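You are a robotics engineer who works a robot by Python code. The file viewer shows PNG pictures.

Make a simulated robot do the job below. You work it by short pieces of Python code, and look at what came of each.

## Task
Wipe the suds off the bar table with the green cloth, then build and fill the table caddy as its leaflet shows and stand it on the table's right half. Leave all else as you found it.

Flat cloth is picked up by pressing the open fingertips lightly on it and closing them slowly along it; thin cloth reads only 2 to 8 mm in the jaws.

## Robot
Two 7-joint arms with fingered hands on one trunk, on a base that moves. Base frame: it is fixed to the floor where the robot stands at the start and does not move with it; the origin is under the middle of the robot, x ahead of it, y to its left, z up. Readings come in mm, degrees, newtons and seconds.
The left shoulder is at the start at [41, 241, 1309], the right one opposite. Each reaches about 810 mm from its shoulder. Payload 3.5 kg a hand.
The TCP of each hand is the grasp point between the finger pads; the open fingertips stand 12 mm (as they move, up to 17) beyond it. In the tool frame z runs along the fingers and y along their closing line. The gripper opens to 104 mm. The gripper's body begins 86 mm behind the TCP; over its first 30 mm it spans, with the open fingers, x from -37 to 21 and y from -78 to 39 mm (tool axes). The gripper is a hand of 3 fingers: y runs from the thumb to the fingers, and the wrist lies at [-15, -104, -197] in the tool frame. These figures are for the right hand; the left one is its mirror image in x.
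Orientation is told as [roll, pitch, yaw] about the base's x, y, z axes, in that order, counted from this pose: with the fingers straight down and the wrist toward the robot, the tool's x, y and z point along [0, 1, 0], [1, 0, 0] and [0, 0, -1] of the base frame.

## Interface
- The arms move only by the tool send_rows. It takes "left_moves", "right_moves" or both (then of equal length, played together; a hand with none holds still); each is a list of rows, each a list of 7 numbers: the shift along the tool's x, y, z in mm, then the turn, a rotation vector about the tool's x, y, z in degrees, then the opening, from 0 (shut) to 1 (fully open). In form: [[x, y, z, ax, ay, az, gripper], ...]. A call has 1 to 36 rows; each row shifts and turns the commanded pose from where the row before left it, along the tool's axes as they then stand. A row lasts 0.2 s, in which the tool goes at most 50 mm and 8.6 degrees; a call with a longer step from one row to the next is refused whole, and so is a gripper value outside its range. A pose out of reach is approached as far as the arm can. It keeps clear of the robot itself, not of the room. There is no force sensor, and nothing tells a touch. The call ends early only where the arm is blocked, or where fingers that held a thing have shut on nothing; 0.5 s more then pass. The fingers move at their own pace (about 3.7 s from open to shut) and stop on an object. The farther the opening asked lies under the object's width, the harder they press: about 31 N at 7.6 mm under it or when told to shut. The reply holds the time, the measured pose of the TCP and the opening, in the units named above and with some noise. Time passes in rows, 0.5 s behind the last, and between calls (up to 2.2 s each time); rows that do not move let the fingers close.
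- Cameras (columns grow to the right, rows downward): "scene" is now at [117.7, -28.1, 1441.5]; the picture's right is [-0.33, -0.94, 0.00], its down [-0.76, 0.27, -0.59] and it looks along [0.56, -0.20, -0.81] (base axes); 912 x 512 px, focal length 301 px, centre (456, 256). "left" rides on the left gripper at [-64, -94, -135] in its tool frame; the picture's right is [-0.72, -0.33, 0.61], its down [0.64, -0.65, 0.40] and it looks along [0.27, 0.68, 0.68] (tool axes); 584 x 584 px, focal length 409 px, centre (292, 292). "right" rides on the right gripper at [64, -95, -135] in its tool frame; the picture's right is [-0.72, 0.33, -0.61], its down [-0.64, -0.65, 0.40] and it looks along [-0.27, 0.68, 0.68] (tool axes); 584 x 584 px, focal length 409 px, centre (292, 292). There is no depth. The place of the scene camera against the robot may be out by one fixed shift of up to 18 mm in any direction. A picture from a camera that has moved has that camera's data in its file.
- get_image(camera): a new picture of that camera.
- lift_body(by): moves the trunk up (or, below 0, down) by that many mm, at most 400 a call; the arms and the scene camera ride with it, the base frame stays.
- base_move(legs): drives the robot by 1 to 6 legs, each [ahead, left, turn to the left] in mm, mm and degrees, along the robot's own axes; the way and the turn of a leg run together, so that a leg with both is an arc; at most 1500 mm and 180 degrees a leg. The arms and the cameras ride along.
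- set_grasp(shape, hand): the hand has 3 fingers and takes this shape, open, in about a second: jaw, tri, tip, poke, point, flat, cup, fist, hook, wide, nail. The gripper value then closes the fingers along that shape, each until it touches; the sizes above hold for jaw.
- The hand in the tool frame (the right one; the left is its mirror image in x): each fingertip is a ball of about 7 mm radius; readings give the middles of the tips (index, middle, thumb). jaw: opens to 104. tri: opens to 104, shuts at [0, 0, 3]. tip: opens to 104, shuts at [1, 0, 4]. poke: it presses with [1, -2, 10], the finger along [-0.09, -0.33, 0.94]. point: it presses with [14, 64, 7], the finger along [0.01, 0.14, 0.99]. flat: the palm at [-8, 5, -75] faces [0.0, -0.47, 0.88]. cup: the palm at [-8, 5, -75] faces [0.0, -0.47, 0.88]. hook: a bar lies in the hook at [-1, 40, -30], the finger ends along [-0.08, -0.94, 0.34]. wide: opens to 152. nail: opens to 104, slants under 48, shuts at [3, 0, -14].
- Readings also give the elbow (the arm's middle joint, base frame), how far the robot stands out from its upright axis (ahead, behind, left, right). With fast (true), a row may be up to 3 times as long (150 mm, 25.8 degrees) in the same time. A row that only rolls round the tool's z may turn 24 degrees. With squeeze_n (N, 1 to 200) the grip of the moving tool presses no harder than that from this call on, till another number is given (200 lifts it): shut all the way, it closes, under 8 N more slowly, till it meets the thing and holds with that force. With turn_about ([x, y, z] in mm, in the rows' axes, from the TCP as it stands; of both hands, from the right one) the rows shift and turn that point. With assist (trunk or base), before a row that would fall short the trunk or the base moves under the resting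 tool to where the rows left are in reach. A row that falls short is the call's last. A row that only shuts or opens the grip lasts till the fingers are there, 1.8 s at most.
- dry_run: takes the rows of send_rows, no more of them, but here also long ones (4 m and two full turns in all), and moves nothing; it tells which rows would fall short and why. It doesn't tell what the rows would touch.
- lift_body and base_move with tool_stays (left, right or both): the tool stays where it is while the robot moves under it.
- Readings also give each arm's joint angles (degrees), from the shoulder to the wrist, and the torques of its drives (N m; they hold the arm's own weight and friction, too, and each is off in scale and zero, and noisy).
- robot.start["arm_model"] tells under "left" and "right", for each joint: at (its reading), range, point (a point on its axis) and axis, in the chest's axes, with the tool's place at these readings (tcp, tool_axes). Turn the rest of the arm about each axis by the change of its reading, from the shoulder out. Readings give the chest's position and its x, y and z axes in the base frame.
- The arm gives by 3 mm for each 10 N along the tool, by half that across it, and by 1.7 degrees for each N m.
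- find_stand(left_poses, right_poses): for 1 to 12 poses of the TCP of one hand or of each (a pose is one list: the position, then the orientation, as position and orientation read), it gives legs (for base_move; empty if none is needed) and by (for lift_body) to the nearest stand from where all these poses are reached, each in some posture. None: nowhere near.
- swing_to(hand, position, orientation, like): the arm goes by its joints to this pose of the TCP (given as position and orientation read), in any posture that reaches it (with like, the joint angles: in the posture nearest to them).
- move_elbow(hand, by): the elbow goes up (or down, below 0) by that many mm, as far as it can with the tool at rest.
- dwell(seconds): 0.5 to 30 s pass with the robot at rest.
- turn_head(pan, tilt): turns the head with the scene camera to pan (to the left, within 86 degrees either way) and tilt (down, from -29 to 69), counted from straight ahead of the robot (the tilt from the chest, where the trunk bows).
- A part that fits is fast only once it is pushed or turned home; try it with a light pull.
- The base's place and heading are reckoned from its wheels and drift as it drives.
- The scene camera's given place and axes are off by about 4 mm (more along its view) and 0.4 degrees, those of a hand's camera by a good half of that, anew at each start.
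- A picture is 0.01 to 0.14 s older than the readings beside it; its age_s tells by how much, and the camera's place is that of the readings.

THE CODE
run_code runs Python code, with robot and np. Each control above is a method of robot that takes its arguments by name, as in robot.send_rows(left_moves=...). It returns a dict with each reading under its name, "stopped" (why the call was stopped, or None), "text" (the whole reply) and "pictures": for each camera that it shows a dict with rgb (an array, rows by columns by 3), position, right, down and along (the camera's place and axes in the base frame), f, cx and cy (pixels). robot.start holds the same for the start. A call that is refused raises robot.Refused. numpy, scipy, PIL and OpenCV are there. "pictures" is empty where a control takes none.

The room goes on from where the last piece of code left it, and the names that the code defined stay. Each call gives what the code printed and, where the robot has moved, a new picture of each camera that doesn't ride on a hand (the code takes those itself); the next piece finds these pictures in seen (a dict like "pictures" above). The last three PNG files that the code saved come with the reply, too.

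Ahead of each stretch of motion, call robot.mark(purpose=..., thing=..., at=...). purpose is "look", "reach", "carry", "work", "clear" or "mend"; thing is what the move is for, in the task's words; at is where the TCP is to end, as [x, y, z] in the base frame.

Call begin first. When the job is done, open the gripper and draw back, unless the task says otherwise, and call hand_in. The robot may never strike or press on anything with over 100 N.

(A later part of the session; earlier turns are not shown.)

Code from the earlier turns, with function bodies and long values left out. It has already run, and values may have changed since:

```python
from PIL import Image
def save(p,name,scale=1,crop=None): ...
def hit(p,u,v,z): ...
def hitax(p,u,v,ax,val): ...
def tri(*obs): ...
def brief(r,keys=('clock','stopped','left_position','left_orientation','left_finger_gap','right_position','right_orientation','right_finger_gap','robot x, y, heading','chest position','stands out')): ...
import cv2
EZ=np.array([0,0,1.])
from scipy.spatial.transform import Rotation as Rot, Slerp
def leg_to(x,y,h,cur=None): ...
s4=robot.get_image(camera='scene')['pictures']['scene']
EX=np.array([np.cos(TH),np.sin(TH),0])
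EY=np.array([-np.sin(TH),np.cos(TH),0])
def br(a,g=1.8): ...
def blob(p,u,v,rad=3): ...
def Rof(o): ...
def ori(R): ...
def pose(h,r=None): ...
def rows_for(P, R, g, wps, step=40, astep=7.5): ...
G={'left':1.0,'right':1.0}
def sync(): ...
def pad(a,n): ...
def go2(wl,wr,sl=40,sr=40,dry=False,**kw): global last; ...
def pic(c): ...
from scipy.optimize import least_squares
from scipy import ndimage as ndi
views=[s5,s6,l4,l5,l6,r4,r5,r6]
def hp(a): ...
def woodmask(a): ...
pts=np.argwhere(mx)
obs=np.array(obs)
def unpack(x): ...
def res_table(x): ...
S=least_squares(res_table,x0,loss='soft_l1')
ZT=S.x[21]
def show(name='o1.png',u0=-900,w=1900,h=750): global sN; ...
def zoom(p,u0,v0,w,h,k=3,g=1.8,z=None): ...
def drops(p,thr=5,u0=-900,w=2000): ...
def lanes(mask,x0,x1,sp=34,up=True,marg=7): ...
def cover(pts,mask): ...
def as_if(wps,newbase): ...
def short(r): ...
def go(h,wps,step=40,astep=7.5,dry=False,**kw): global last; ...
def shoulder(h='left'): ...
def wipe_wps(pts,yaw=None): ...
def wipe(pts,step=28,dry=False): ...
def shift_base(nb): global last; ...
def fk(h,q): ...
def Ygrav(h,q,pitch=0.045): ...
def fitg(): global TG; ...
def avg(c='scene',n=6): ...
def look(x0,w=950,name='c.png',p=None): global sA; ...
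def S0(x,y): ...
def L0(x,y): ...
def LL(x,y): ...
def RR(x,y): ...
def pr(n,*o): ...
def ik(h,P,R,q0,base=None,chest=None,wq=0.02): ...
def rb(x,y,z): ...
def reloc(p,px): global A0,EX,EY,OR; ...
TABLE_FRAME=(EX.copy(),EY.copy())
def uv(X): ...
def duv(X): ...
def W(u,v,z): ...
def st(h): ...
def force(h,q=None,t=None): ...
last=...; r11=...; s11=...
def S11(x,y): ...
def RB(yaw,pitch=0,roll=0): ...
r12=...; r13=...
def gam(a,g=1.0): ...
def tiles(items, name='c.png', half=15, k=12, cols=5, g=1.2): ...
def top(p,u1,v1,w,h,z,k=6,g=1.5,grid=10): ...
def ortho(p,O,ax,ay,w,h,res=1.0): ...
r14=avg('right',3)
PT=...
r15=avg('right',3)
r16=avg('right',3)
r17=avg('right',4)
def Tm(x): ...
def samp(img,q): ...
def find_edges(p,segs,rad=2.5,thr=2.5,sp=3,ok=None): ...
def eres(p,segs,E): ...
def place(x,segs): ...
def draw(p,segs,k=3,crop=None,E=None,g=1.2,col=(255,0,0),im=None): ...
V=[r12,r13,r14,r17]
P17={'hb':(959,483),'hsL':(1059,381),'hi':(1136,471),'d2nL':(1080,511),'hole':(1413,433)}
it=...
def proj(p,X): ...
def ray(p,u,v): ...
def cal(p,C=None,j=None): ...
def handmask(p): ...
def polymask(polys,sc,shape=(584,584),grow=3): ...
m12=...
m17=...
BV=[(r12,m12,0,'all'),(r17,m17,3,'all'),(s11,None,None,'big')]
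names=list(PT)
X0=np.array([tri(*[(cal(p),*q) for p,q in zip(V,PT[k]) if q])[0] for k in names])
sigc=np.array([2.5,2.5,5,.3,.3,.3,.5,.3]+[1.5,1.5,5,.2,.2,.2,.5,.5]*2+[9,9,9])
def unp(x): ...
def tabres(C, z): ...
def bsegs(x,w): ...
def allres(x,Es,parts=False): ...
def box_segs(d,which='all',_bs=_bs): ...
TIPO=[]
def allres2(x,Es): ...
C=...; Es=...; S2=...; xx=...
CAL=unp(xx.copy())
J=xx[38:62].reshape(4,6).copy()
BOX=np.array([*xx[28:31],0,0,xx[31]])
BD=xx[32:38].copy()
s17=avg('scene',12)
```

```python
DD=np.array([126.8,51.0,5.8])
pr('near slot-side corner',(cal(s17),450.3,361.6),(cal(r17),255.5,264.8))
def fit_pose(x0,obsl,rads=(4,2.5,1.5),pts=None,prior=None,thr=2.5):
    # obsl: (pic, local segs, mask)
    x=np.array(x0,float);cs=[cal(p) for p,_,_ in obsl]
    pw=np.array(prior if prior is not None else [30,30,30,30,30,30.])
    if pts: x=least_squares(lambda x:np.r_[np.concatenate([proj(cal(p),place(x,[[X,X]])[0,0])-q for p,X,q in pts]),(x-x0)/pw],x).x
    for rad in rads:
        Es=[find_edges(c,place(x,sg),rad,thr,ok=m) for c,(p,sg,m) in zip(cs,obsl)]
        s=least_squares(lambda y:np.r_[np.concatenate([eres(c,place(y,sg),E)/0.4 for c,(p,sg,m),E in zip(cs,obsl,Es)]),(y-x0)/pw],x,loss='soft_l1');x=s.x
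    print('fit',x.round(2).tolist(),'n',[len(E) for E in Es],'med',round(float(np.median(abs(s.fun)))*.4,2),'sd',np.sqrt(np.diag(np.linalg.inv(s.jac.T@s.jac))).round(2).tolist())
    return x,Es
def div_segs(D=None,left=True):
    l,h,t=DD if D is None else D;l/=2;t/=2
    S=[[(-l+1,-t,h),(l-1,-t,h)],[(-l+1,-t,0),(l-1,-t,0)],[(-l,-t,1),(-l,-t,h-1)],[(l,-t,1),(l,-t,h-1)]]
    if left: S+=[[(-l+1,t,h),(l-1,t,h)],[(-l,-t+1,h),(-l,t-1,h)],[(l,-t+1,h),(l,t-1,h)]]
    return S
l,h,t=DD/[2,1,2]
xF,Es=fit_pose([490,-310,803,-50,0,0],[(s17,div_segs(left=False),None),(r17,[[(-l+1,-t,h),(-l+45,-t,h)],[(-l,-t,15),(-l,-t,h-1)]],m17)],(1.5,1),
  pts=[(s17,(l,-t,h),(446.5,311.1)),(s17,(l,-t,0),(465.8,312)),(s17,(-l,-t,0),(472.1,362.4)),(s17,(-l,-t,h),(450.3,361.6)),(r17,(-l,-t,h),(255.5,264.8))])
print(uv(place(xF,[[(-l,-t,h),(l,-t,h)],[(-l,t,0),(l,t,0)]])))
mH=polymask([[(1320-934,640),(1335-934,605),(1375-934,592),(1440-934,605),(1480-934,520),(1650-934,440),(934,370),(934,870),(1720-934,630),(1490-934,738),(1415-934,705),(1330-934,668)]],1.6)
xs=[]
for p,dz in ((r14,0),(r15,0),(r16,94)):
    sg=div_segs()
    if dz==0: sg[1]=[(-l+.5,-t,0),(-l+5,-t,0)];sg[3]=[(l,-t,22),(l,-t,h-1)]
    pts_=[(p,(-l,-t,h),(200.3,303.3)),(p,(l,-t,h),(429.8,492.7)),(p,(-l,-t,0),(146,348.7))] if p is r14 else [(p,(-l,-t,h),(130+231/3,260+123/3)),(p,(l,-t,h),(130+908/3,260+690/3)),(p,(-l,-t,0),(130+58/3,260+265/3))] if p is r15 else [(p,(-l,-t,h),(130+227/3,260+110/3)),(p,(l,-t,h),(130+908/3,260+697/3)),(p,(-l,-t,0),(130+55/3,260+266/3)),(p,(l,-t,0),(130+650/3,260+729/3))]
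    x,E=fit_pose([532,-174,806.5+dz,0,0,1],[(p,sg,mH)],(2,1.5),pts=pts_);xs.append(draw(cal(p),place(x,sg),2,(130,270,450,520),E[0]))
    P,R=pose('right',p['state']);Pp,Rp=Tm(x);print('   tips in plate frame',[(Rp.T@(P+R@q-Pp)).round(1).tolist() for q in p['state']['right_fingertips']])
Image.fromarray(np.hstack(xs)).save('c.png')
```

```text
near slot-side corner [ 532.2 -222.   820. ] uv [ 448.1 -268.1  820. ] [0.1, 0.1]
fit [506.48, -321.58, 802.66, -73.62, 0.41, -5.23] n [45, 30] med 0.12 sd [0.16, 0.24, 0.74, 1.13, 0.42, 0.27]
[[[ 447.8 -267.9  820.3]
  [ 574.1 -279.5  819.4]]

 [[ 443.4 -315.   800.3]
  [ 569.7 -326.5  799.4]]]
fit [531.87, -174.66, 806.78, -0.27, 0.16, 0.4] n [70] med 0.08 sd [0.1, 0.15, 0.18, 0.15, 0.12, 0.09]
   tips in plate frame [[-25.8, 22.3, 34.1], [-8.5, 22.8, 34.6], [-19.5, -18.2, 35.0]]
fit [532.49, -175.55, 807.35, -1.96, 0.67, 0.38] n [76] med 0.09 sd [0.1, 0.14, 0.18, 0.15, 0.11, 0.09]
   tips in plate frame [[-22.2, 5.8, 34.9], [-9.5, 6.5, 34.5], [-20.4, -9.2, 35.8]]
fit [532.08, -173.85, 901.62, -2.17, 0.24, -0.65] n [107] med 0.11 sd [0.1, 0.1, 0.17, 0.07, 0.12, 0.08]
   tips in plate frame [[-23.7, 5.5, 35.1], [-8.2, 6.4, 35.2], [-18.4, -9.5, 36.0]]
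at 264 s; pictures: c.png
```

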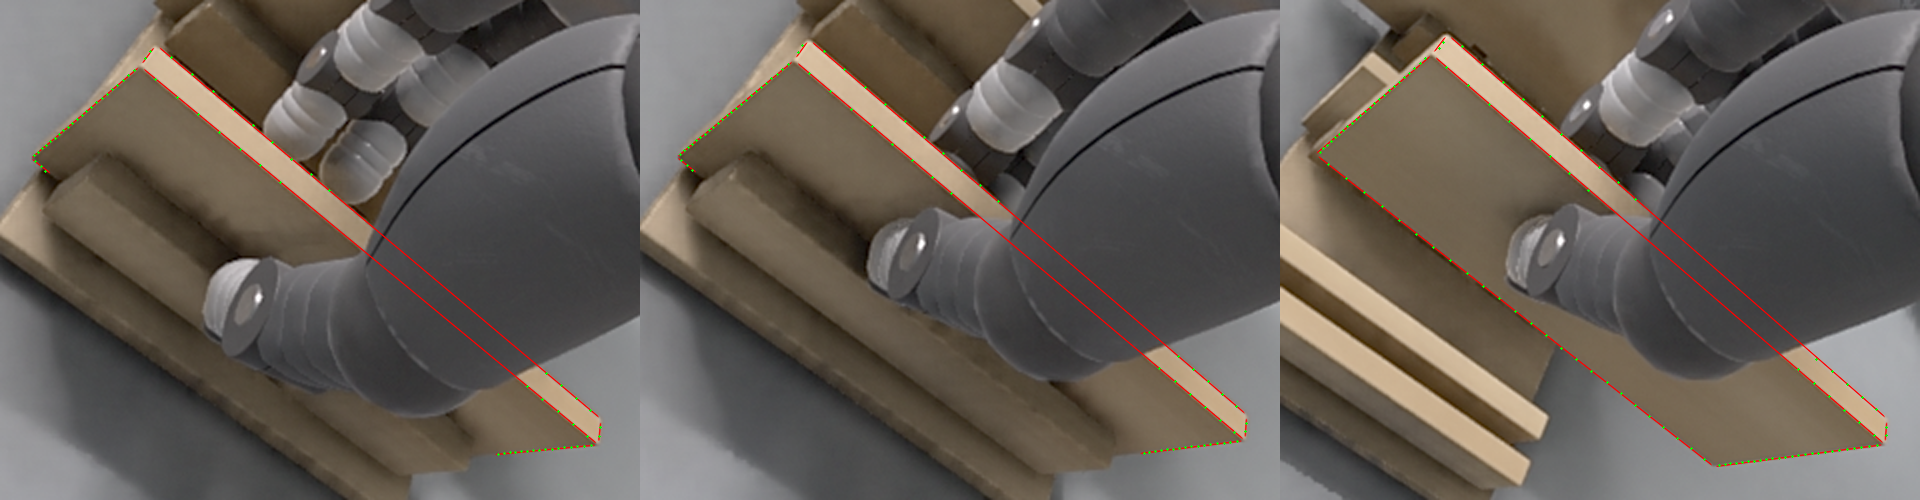

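```python
def tool_hit(p,u,v,x):
    P,R=pose('right',p['state']);o,d=ray(cal(p),u,v);o=R.T@(o-P);d=R.T@d;return o+d*(x-o[0])/d[0]
print('DIP',tool_hit(r13,726/2.5,740/2.5,14),'PIP',tool_hit(r13,822/2.5,640/2.5,15),'IP',tool_hit(r13,632/2.5,1070/2.5,10))
ims=[]
for p in (s11,s4):
    if 'right_position' not in p['state']: p['state'].update({'right_position':[-1523.2,-1062.4,1133.9],'right_orientation':[-0.1,0,-71.3]})
    P,R=pose('right',p['state']);im=gam(ortho(cal(p),P+R@[5,100,-160],-R[:,1],R[:,2],220,190,0.25),1.3).copy()
    for y in range(-120,101,20):
        for z in range(-160,31,20): cv2.circle(im,((100-y)*4,(z+160)*4),2,(255,0,0) if y==0 or z==0 else (0,255,255),-1)
    ims.append(im)
Image.fromarray(np.hstack(ims)).save('c.png')
Image.fromarray(np.hstack([top(r12,660,-200,180,260,883.5,4,1.0),top(s17,660,-200,180,260,883.5,4,1.0),top(r17,660,-200,180,260,883.5,4,1.0)])).save('h1.png')
pr('red',(cal(r17),1376/3,1418/3),(cal(s11),*S11(937,689)))
pr('black',(cal(r11),29/1.5,579/1.5),(cal(s11),*S11(1118,660)))
pr('green',(cal(r11),143/1.5,691/1.5),(cal(s11),*S11(1291,635)))
pr('rail',(cal(r13),682/2.5,1252/2.5),(cal(r14),729/2,997/2))
```

```text
DIP [14.  32.  -7.3] PIP [ 15.   43.6 -29. ] IP [ 10.  -33.7 -18.4]
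red [ 714.7 -246.6  881.9] uv [ 618.  -339.2  881.9] [0.0, 0.0]
black [ 740.  -333.6  882.2] uv [ 620.  -429.7  882.2] [0.6, 0.6]
green [ 759.  -419.5  884.2] uv [ 616.1 -517.6  884.2] [1.1, 1.1]
rail [ 645.5 -100.3  826.1] uv [ 589.1 -179.9  826.1] [0.8, 0.8]
at 264 s; pictures: c.png
```

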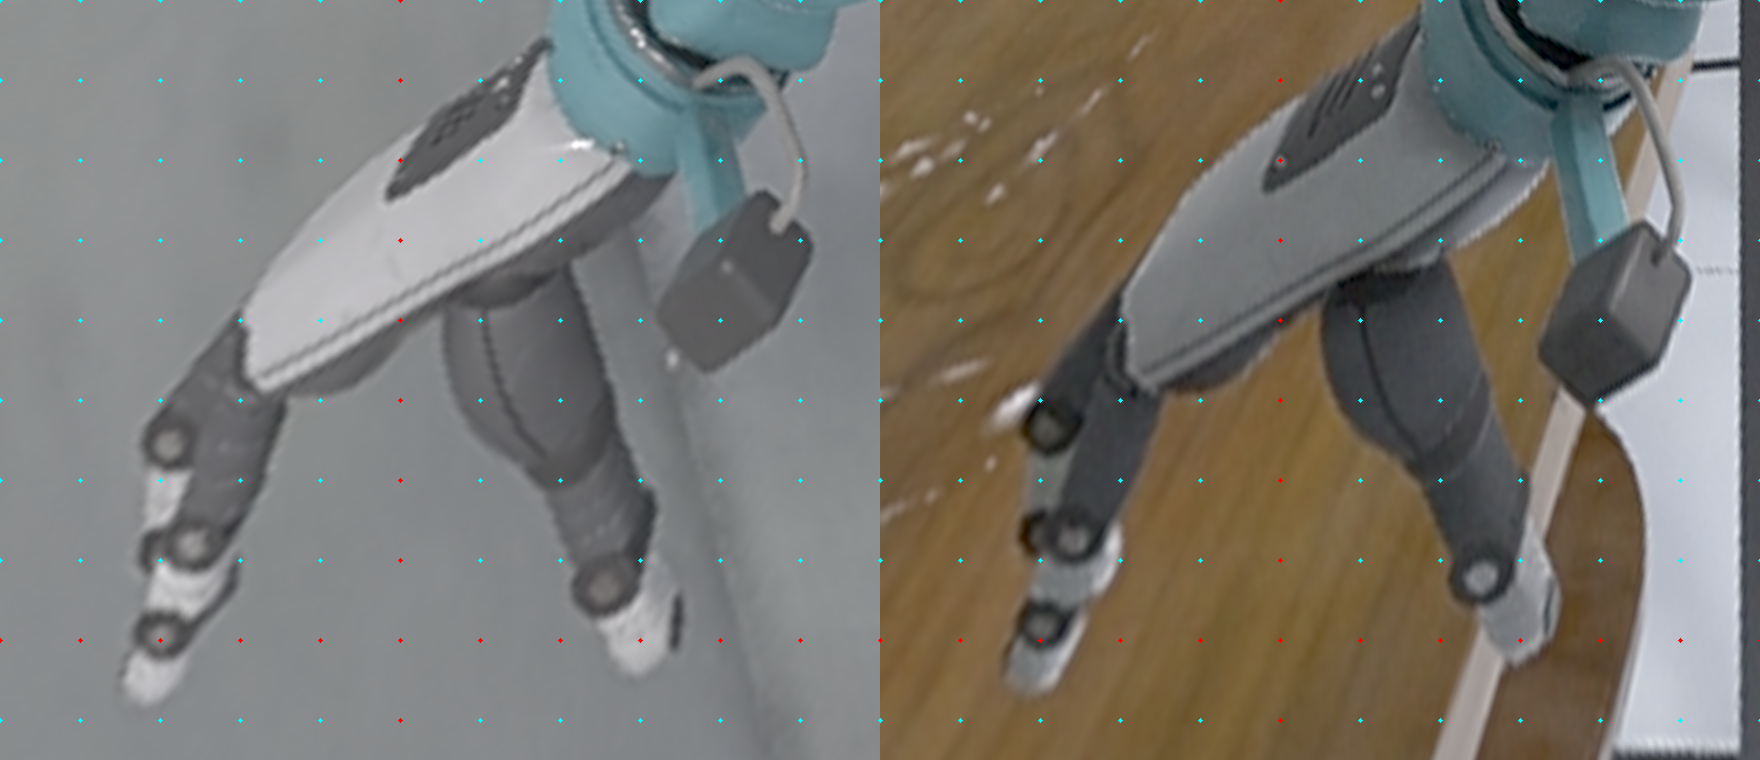

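View /workdir/runs/start0/h1.png

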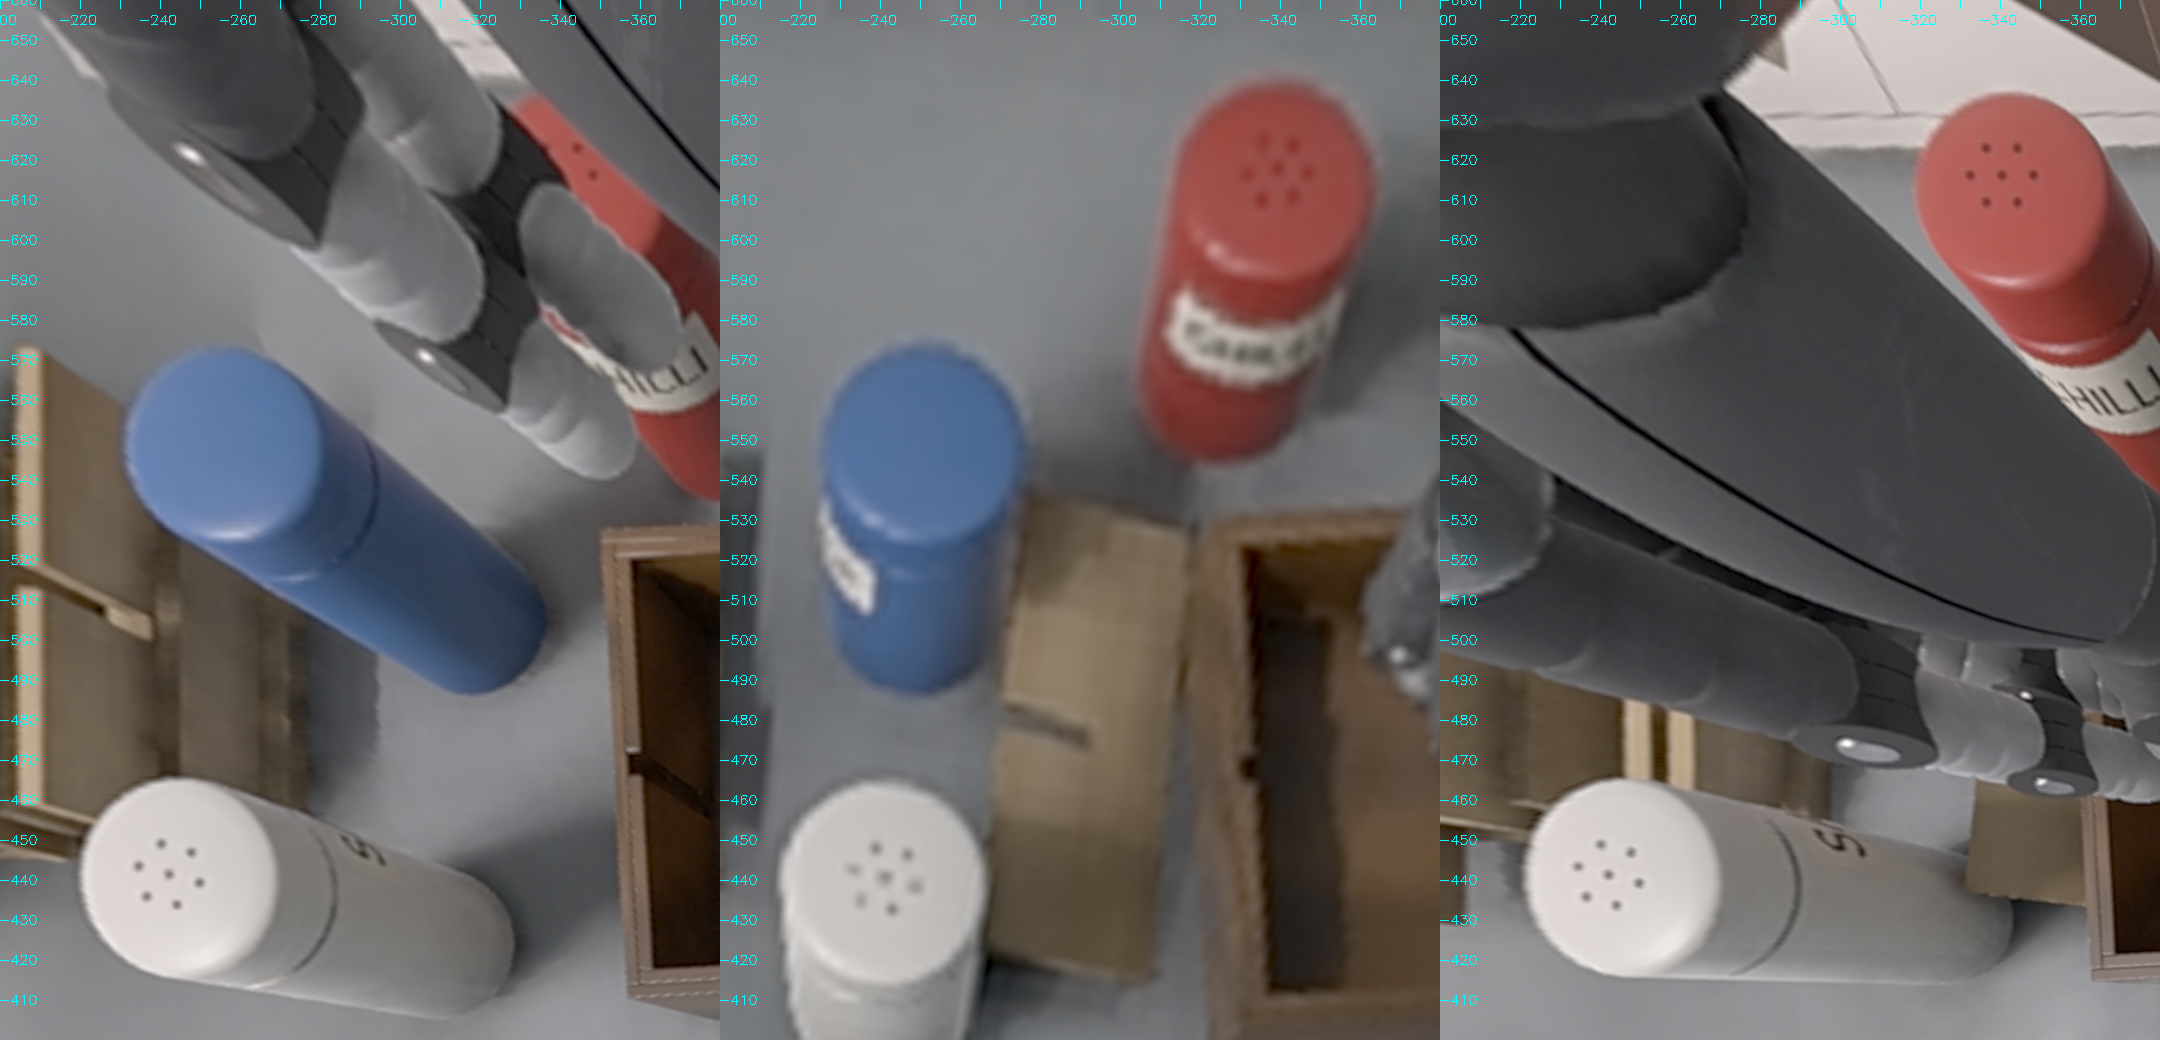

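```python
ZB=800.0
def fpose(s,z,pit,g,xL=-19,yaw=-5.2,piv=(506.5,-320.8)):
    R=RB(90+yaw,pit);a=np.radians(yaw);ex=EX*np.cos(a)+EY*np.sin(a);ey=-EX*np.sin(a)+EY*np.cos(a)
    F=W(*piv,ZB)+ex*xL+ey*s+EZ*z
    return (F-R@[0,7+52*g,4.2],R,g)
G['right']=0
wps=[(W(478,-345,920),RB(90,10),0.25,25),(*fpose(62,105,23,0.25),25),(*fpose(62,40,23,0.25),12)]
t=go('right',wps+[fpose(62,9,23,0.25),fpose(28,24,33,0.15)],dry=True);print(t)
if t.startswith('every'):
    robot.mark(purpose='mend',thing='fallen cross divider',at=list(fpose(28,24,33,0.15)[0]))
    go('right',wps);st('right')
    r18=avg('right',3);s18=avg('scene',3)
    Image.fromarray(draw(cal(r18),list(place(xF,div_segs()))+list(place(BOX,box_segs(BD,'big'))),2.5)).save('h1.png')
    save({'rgb':gam(s18['rgb'])},'s.png',6,(380,240,560,400))
```

```text
every row is in reach n=15
right t 266.7 uv [ 493.2 -275.6  851.4] ori [-0.1 22.9 84.8] err [ 1.6 -1.5 -0.3] [ 0.1 -0.1  0. ] gap 25.7 F [-0.5 -0.5  3.6] elbow [ 324.5 -508.9 1099.1] 
   q [32.4, 19.7, -50.9, 84.0, 42.2, -78.1, -32.4] tau [8.79, -0.63, 3.23, 3.3, 0.18, 0.3, 0.01] tips [[6.3, 20.3, 3.6], [-10.9, 20.1, 4.5], [0.3, -19.7, 3.0]]
at 267 s; pictures: scene, h1.png, s.png
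```

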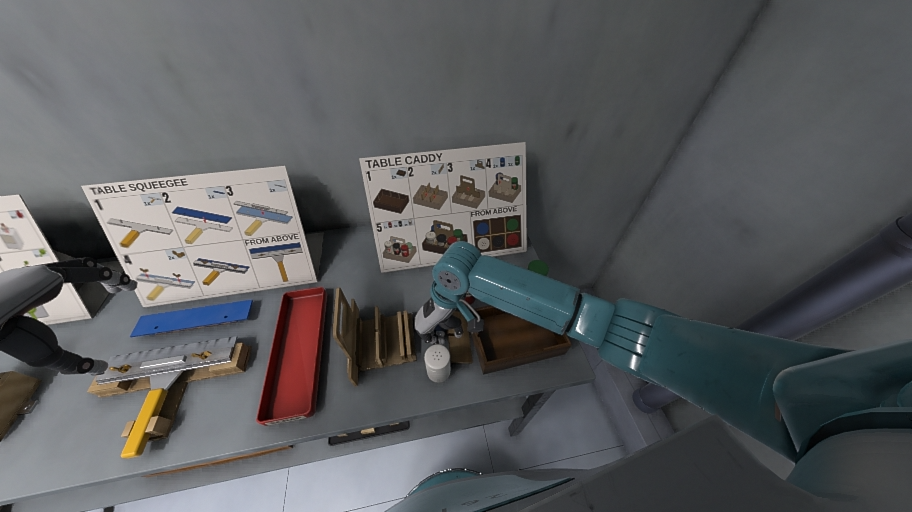

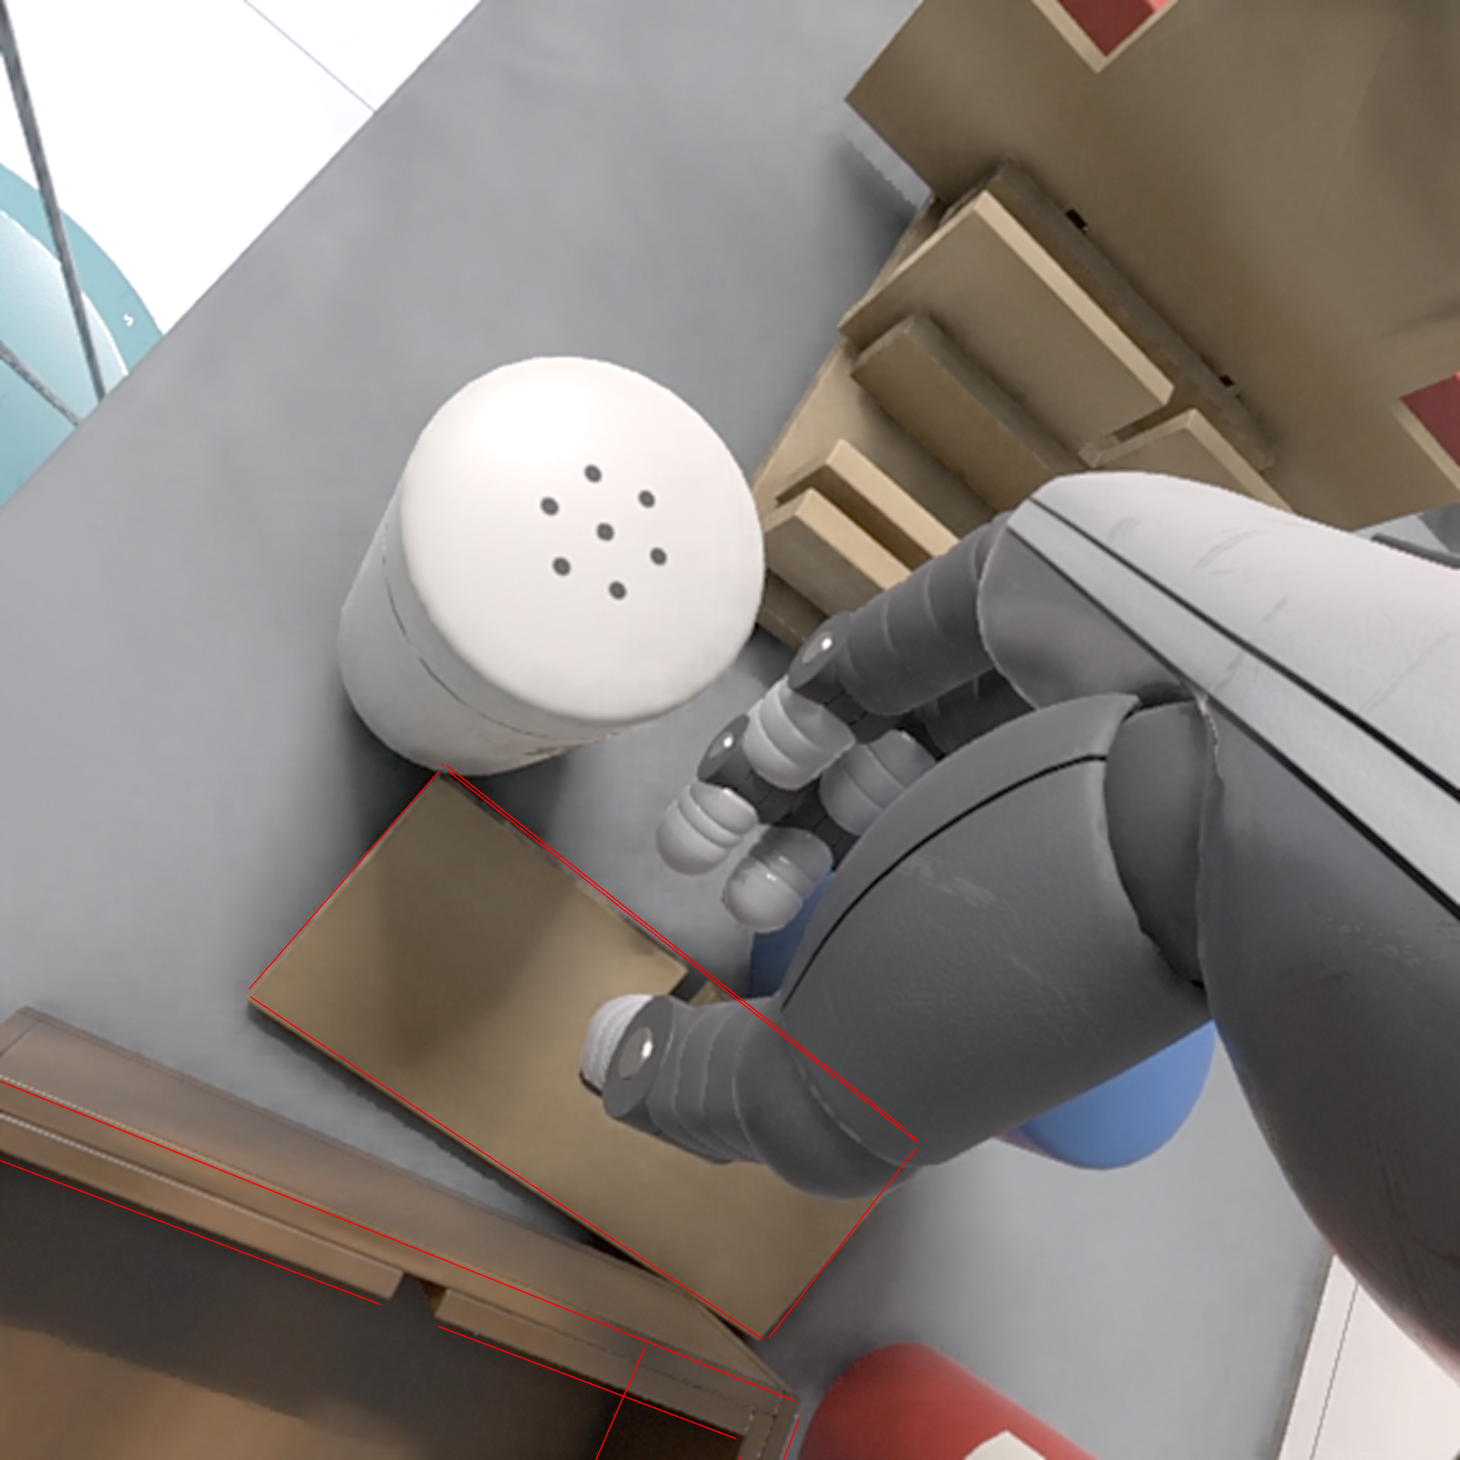

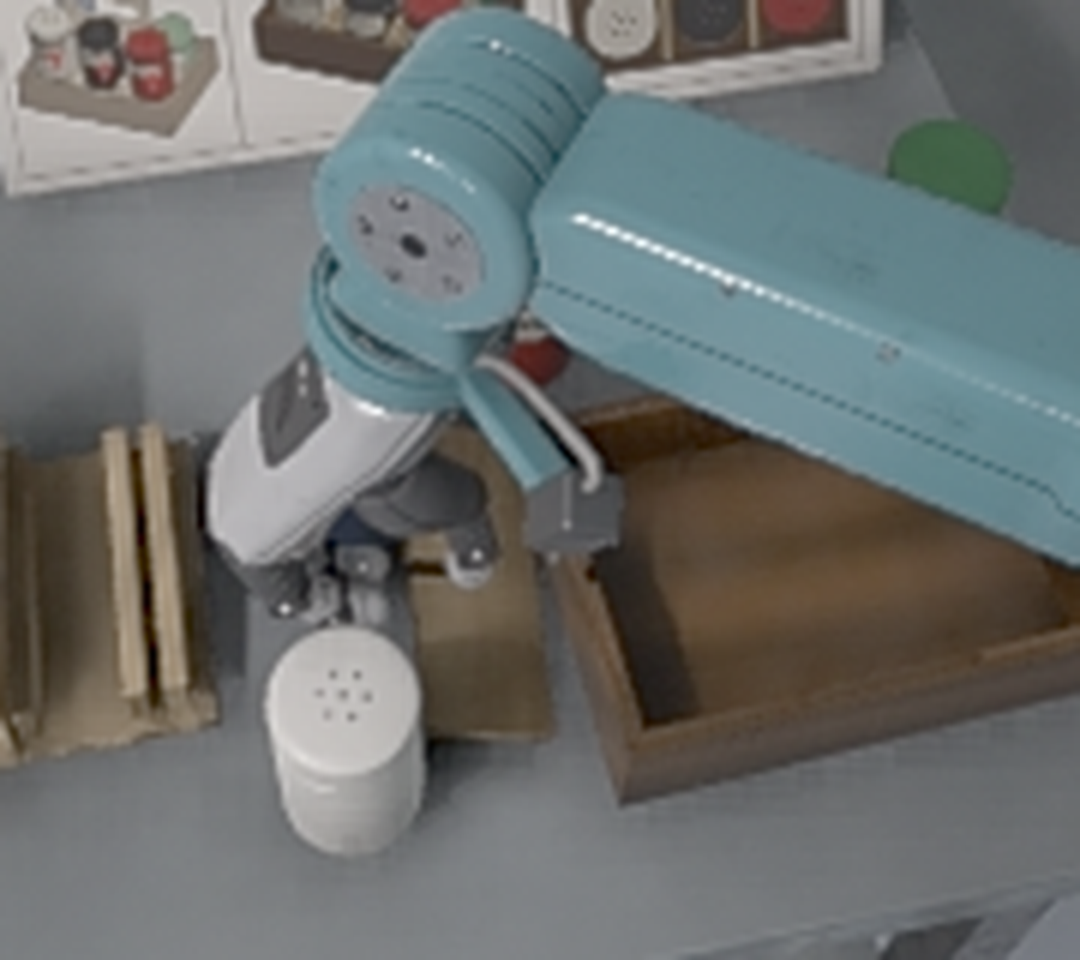

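```python
l,h,t=DD/[2,1,2]
pr('corner',(cal(r18),443/2.5,772/2.5),(cal(r17),255.5,264.8));pr('white',(cal(r18),605/2.5,532/2.5),(cal(r17),946/3,583/3));pr('hb',(cal(r18),845/2.5,99/2.5),(cal(r17),318.9,160.6))
m18=polymask([[(578,1080),(590,1010),(640,990),(770,995),(850,850),(1460,470),(1460,1380),(1215,1015),(920,1170),(850,1200),(720,1165),(610,1115)]],2.5)
xF,Es=fit_pose(xF,[(s17,div_segs(left=False),None),(r17,[[(-l+1,-t,h),(-l+45,-t,h)],[(-l,-t,15),(-l,-t,h-1)]],m17),(r18,div_segs(left=False),m18)],(1.5,1),
  pts=[(r18,(-l,-t,h),(443/2.5,774/2.5)),(r18,(-l,-t,0),(247/2.5,1000/2.5)),(r18,(l,-t,0),(763/2.5,1336/2.5)),(s17,(l,-t,0),(465.8,312)),(s17,(-l,-t,0),(472.1,362.4)),(r17,(-l,-t,h),(255.5,264.8))])
print(uv(place(xF,[[(-l,-t,h),(l,-t,h)],[(-l,t,0),(l,t,0)]])))
Image.fromarray(draw(cal(r18),place(xF,div_segs(left=False)),5,(80,280,400,560),Es[2],1.5)).save('c.png')
```

```text
corner [ 532.4 -222.5  820.5] uv [ 448.2 -268.7  820.5] [0.2, 0.2]
white [ 518.8 -199.   883.8] uv [ 441.1 -242.4  883.8] [0.1, 0.1]
hb [471.3 -33.9 808.1] uv [438.  -70.7 808.1] [0.4, 0.4]
fit [506.88, -322.28, 802.37, -73.74, 1.74, -5.17] n [44, 28, 69] med 0.29 sd [0.06, 0.04, 0.15, 0.31, 0.11, 0.06]
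[[[ 448.6 -268.7  821.4]
  [ 574.8 -280.1  817.5]]

 [[ 443.8 -315.8  801.5]
  [ 570.  -327.2  797.7]]]
at 267 s; pictures: c.png
```

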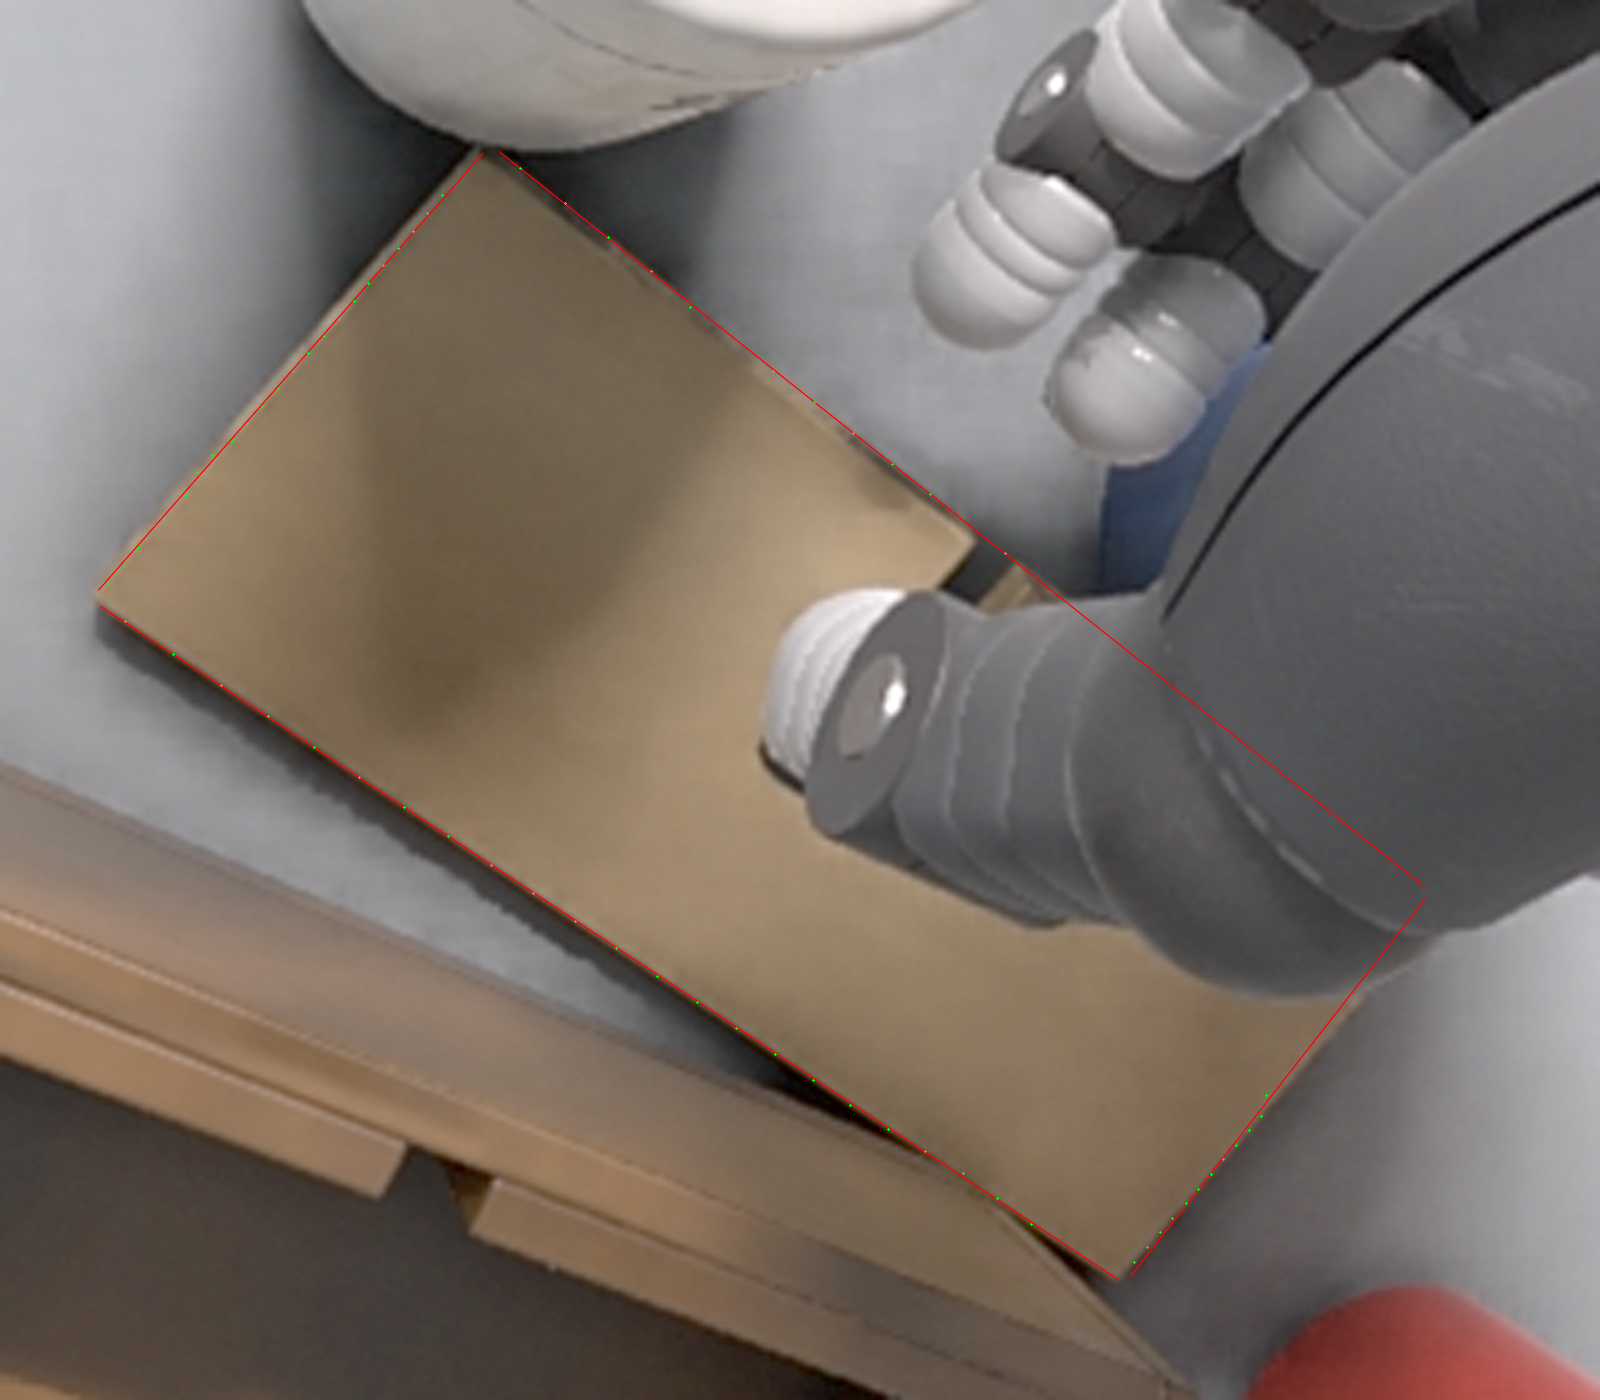

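```python
go('right',[(*fpose(60,14,23,0.25),9),(*fpose(58,8.5,23,0.25),3),(*fpose(49,8.3,23,0.25),3),(*fpose(46.5,15,24,0.25),3.5),(*fpose(42.5,22.5,26,0.25),3.5)]);st('right')
def hand_view(name='h1.png',k=2.5,segs=()):
    global rN
    rN=avg('right',3);Image.fromarray(draw(cal(rN),segs,k)).save(name)
def scene_view(name='s.png',crop=(380,240,600,400),k=6):
    global sN
    sN=avg('scene',4);save({'rgb':gam(sN['rgb'])},name,k,crop)
hand_view();scene_view()
```

```text
right t 270.0 uv [ 490.3 -293.1  834.2] ori [ 0.1 26.  84.9] err [ 0.3 -0.3 -0.8] [0.  0.1 0. ] gap 25.7 F [-0.   0.6  2.1] elbow [ 323.9 -511.8 1096.7] 
   q [31.9, 20.2, -51.9, 81.8, 41.0, -77.8, -33.1] tau [8.98, 0.47, 3.08, 3.64, 0.14, 0.07, 0.11] tips [[6.3, 20.3, 3.6], [-10.9, 20.1, 4.5], [0.3, -19.7, 3.0]]
at 270 s; pictures: scene, h1.png, s.png
```

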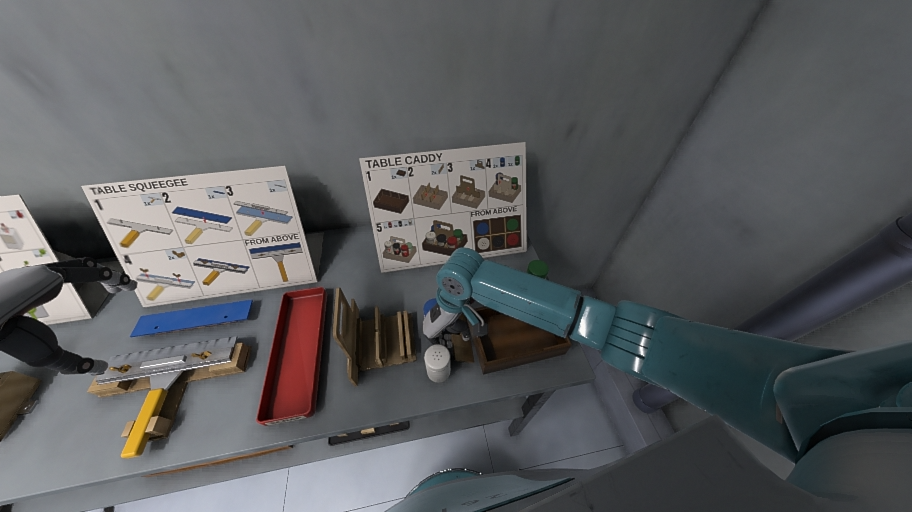

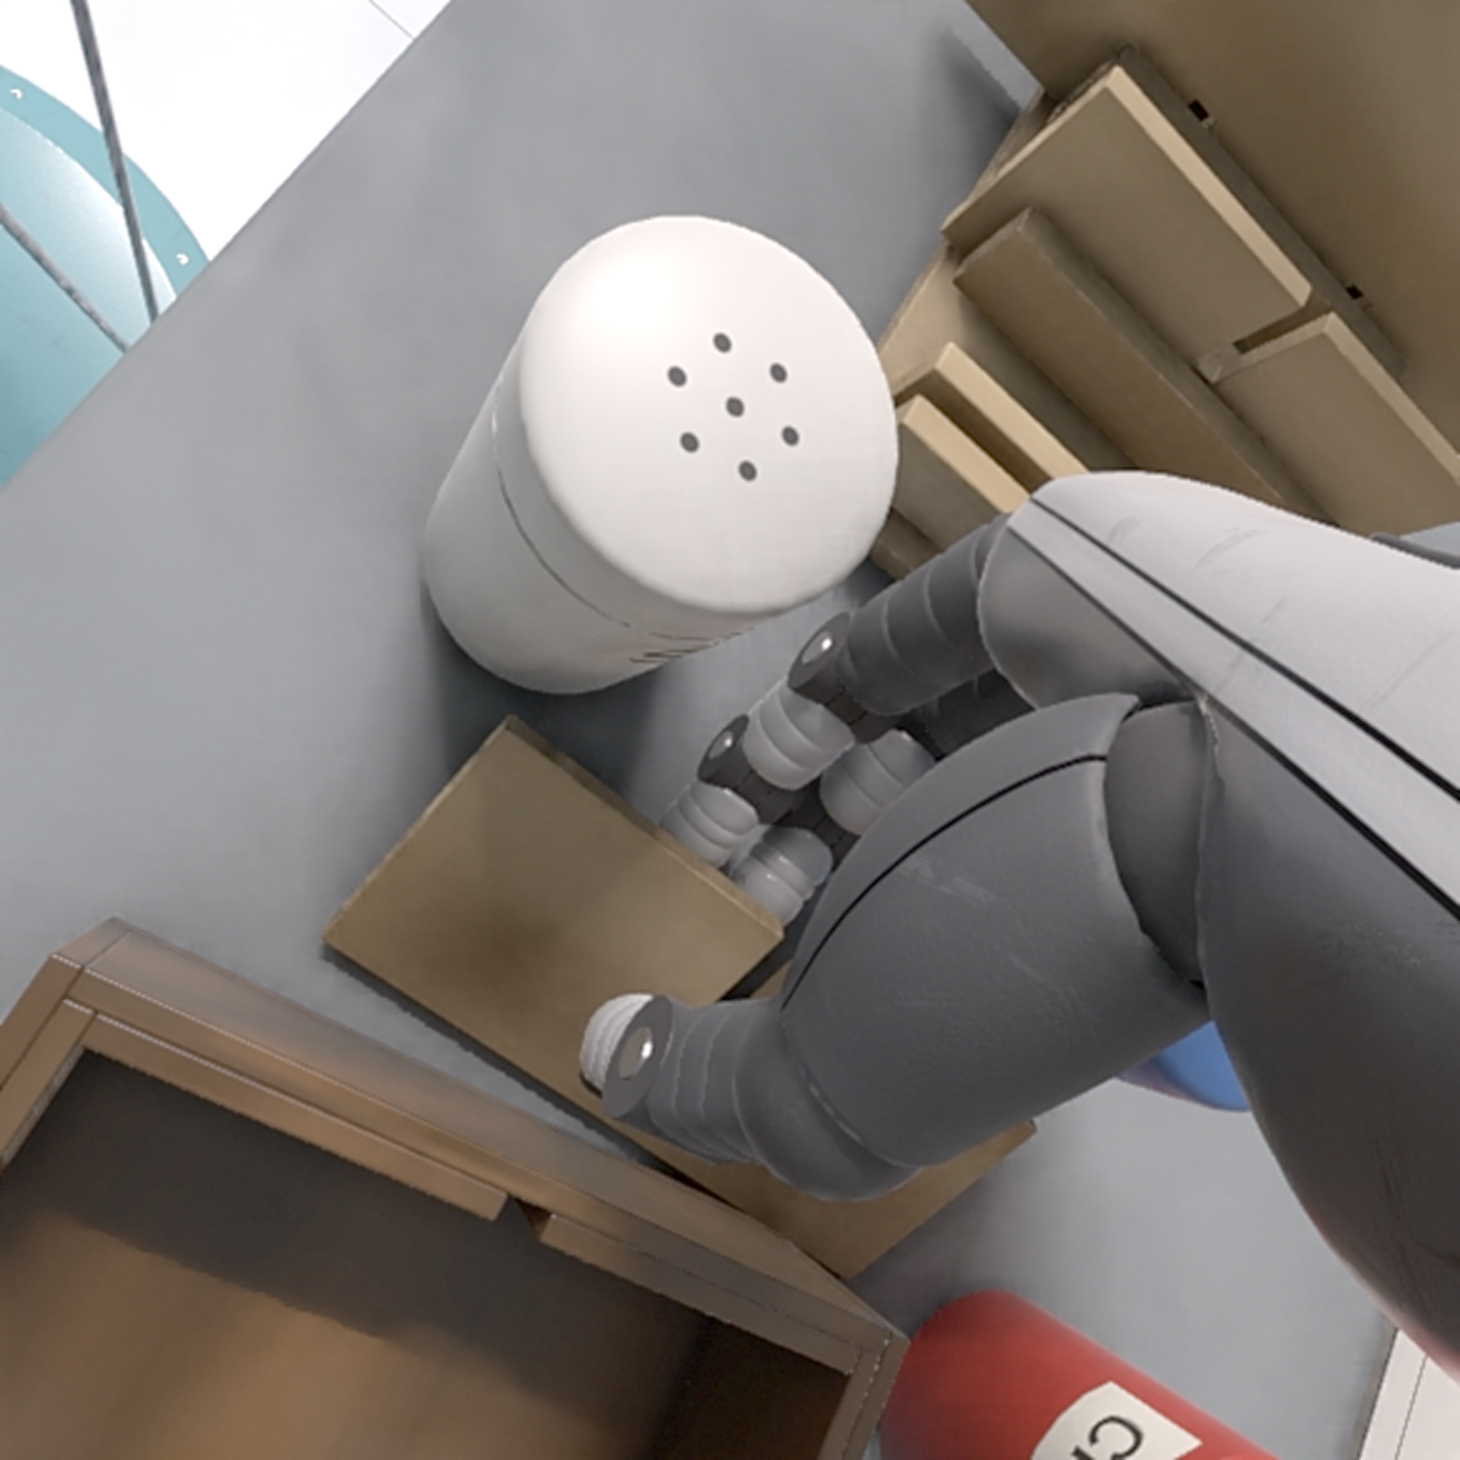

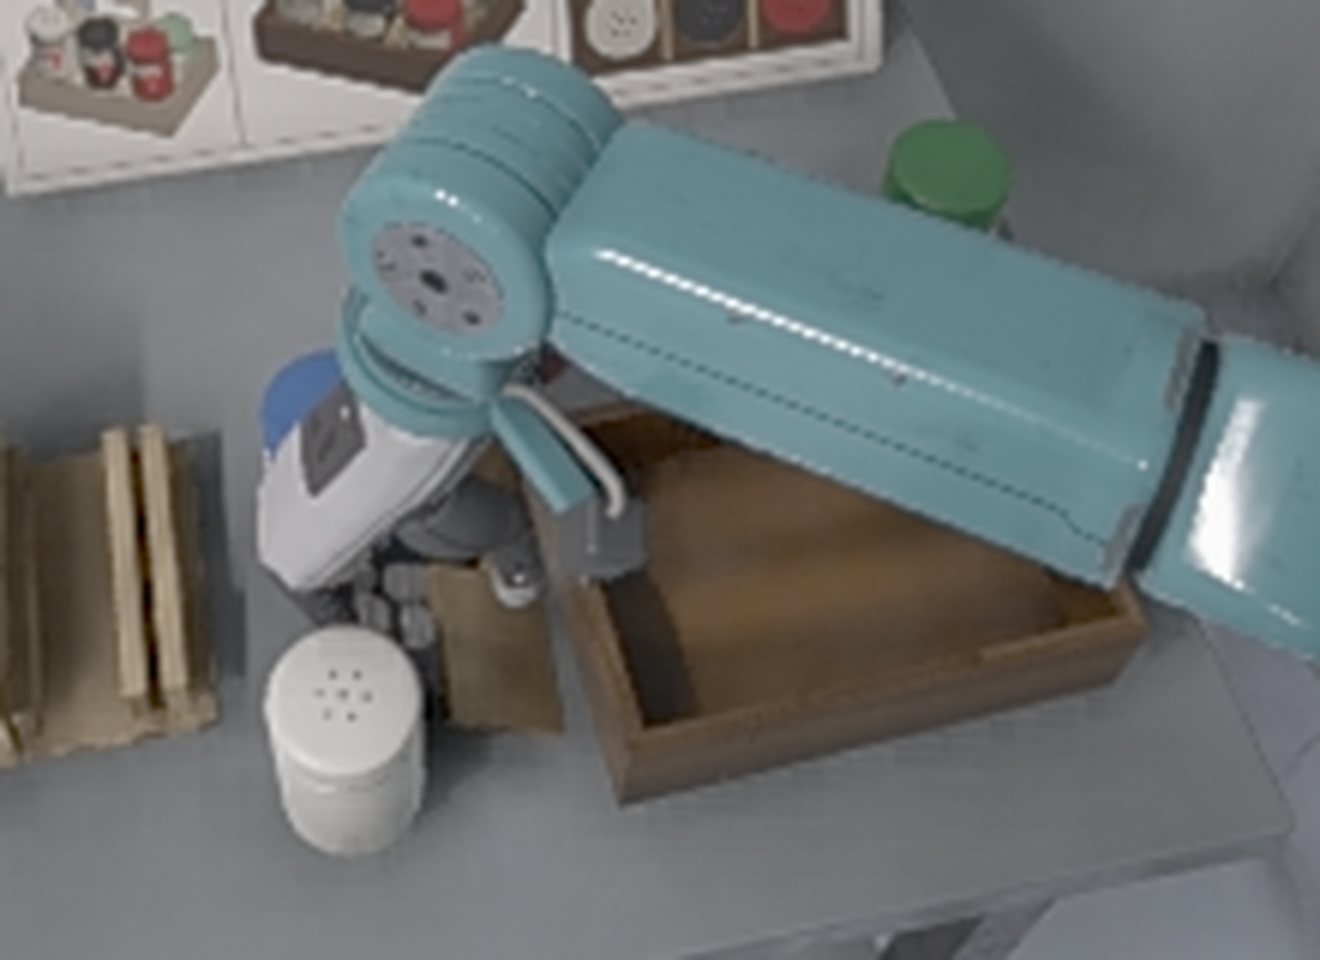

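```python
def tips_in(x,r=None):
    r=r or last;P,R=pose('right',r);Pp,Rp=Tm(x);print('   tips in plate frame',[(Rp.T@(P+R@q-Pp)).round(1).tolist() for q in r['right_fingertips']])
sg=div_segs();sg[1]=[(-l+1,-t,0),(5,-t,0)];sg[3]=[(l,-t,8),(l,-t,h-1)]
xF,Es=fit_pose([507,-325,802,-55,0,-3],[(rN,sg,m18)],(1.5,1),prior=[30,30,.2,30,.1,30],
  pts=[(rN,(-l,-t,h),(502/2.5,727/2.5)),(rN,(-l,-t,0),(323/2.5,943/2.5)),(rN,(l,-t,h),(1036/2.5,1132/2.5)),(rN,(-3.4,-t,h),(780/2.5,938/2.5)),(sN,(-l,-t,0),(380+563/6,240+731/6)),(sN,(-l,-t,h),(380+449/6,240+721/6))])
print(uv(place(xF,[[(-l,-t,h),(l,-t,h)],[(-l,t,0),(l,t,0)]])));tips_in(xF)
```

```text
fit [509.01, -324.84, 802.08, -57.75, 0.41, -2.98] n [97] med 0.17 sd [0.08, 0.06, 0.14, 0.21, 0.15, 0.07]
[[[ 448.1 -280.   832.2]
  [ 574.7 -286.6  831.3]]

 [[ 445.8 -320.   800.1]
  [ 572.4 -326.6  799.2]]]
   tips in plate frame [[-26.1, 8.7, 50.8], [-9.0, 8.5, 49.5], [-21.6, -25.8, 30.1]]
at 270 s; pictures: none, as the robot has not moved
```

```python
kw=dict(xL=-20,yaw=-2.5,piv=(509.1,-323.3))
go('right',[(*fpose(41,24,28,0.25,**kw),3),(*fpose(38.5,25,29,0.16,**kw),6),(*fpose(29,24.5,33,0.16,**kw),2.5)]);st('right')
hand_view();scene_view()
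```

```text
right t 271.8 uv [ 490.2 -303.5  836.8] ori [ 0.1 33.2 87.6] err [0.3 0.5 0.4] [-0.2  0.1  0. ] gap 16.0 F [-0.4  0.4  3.4] elbow [ 335.  -501.1 1101.1] 
   q [34.6, 18.4, -55.2, 79.3, 38.3, -83.0, -33.1] tau [9.03, -0.08, 3.26, 3.01, 0.08, 0.12, 0.01] tips [[6.3, 15.1, 4.5], [-10.6, 16.2, 4.2], [0.0, -16.0, 3.2]]
at 272 s; pictures: scene, h1.png, s.png
```

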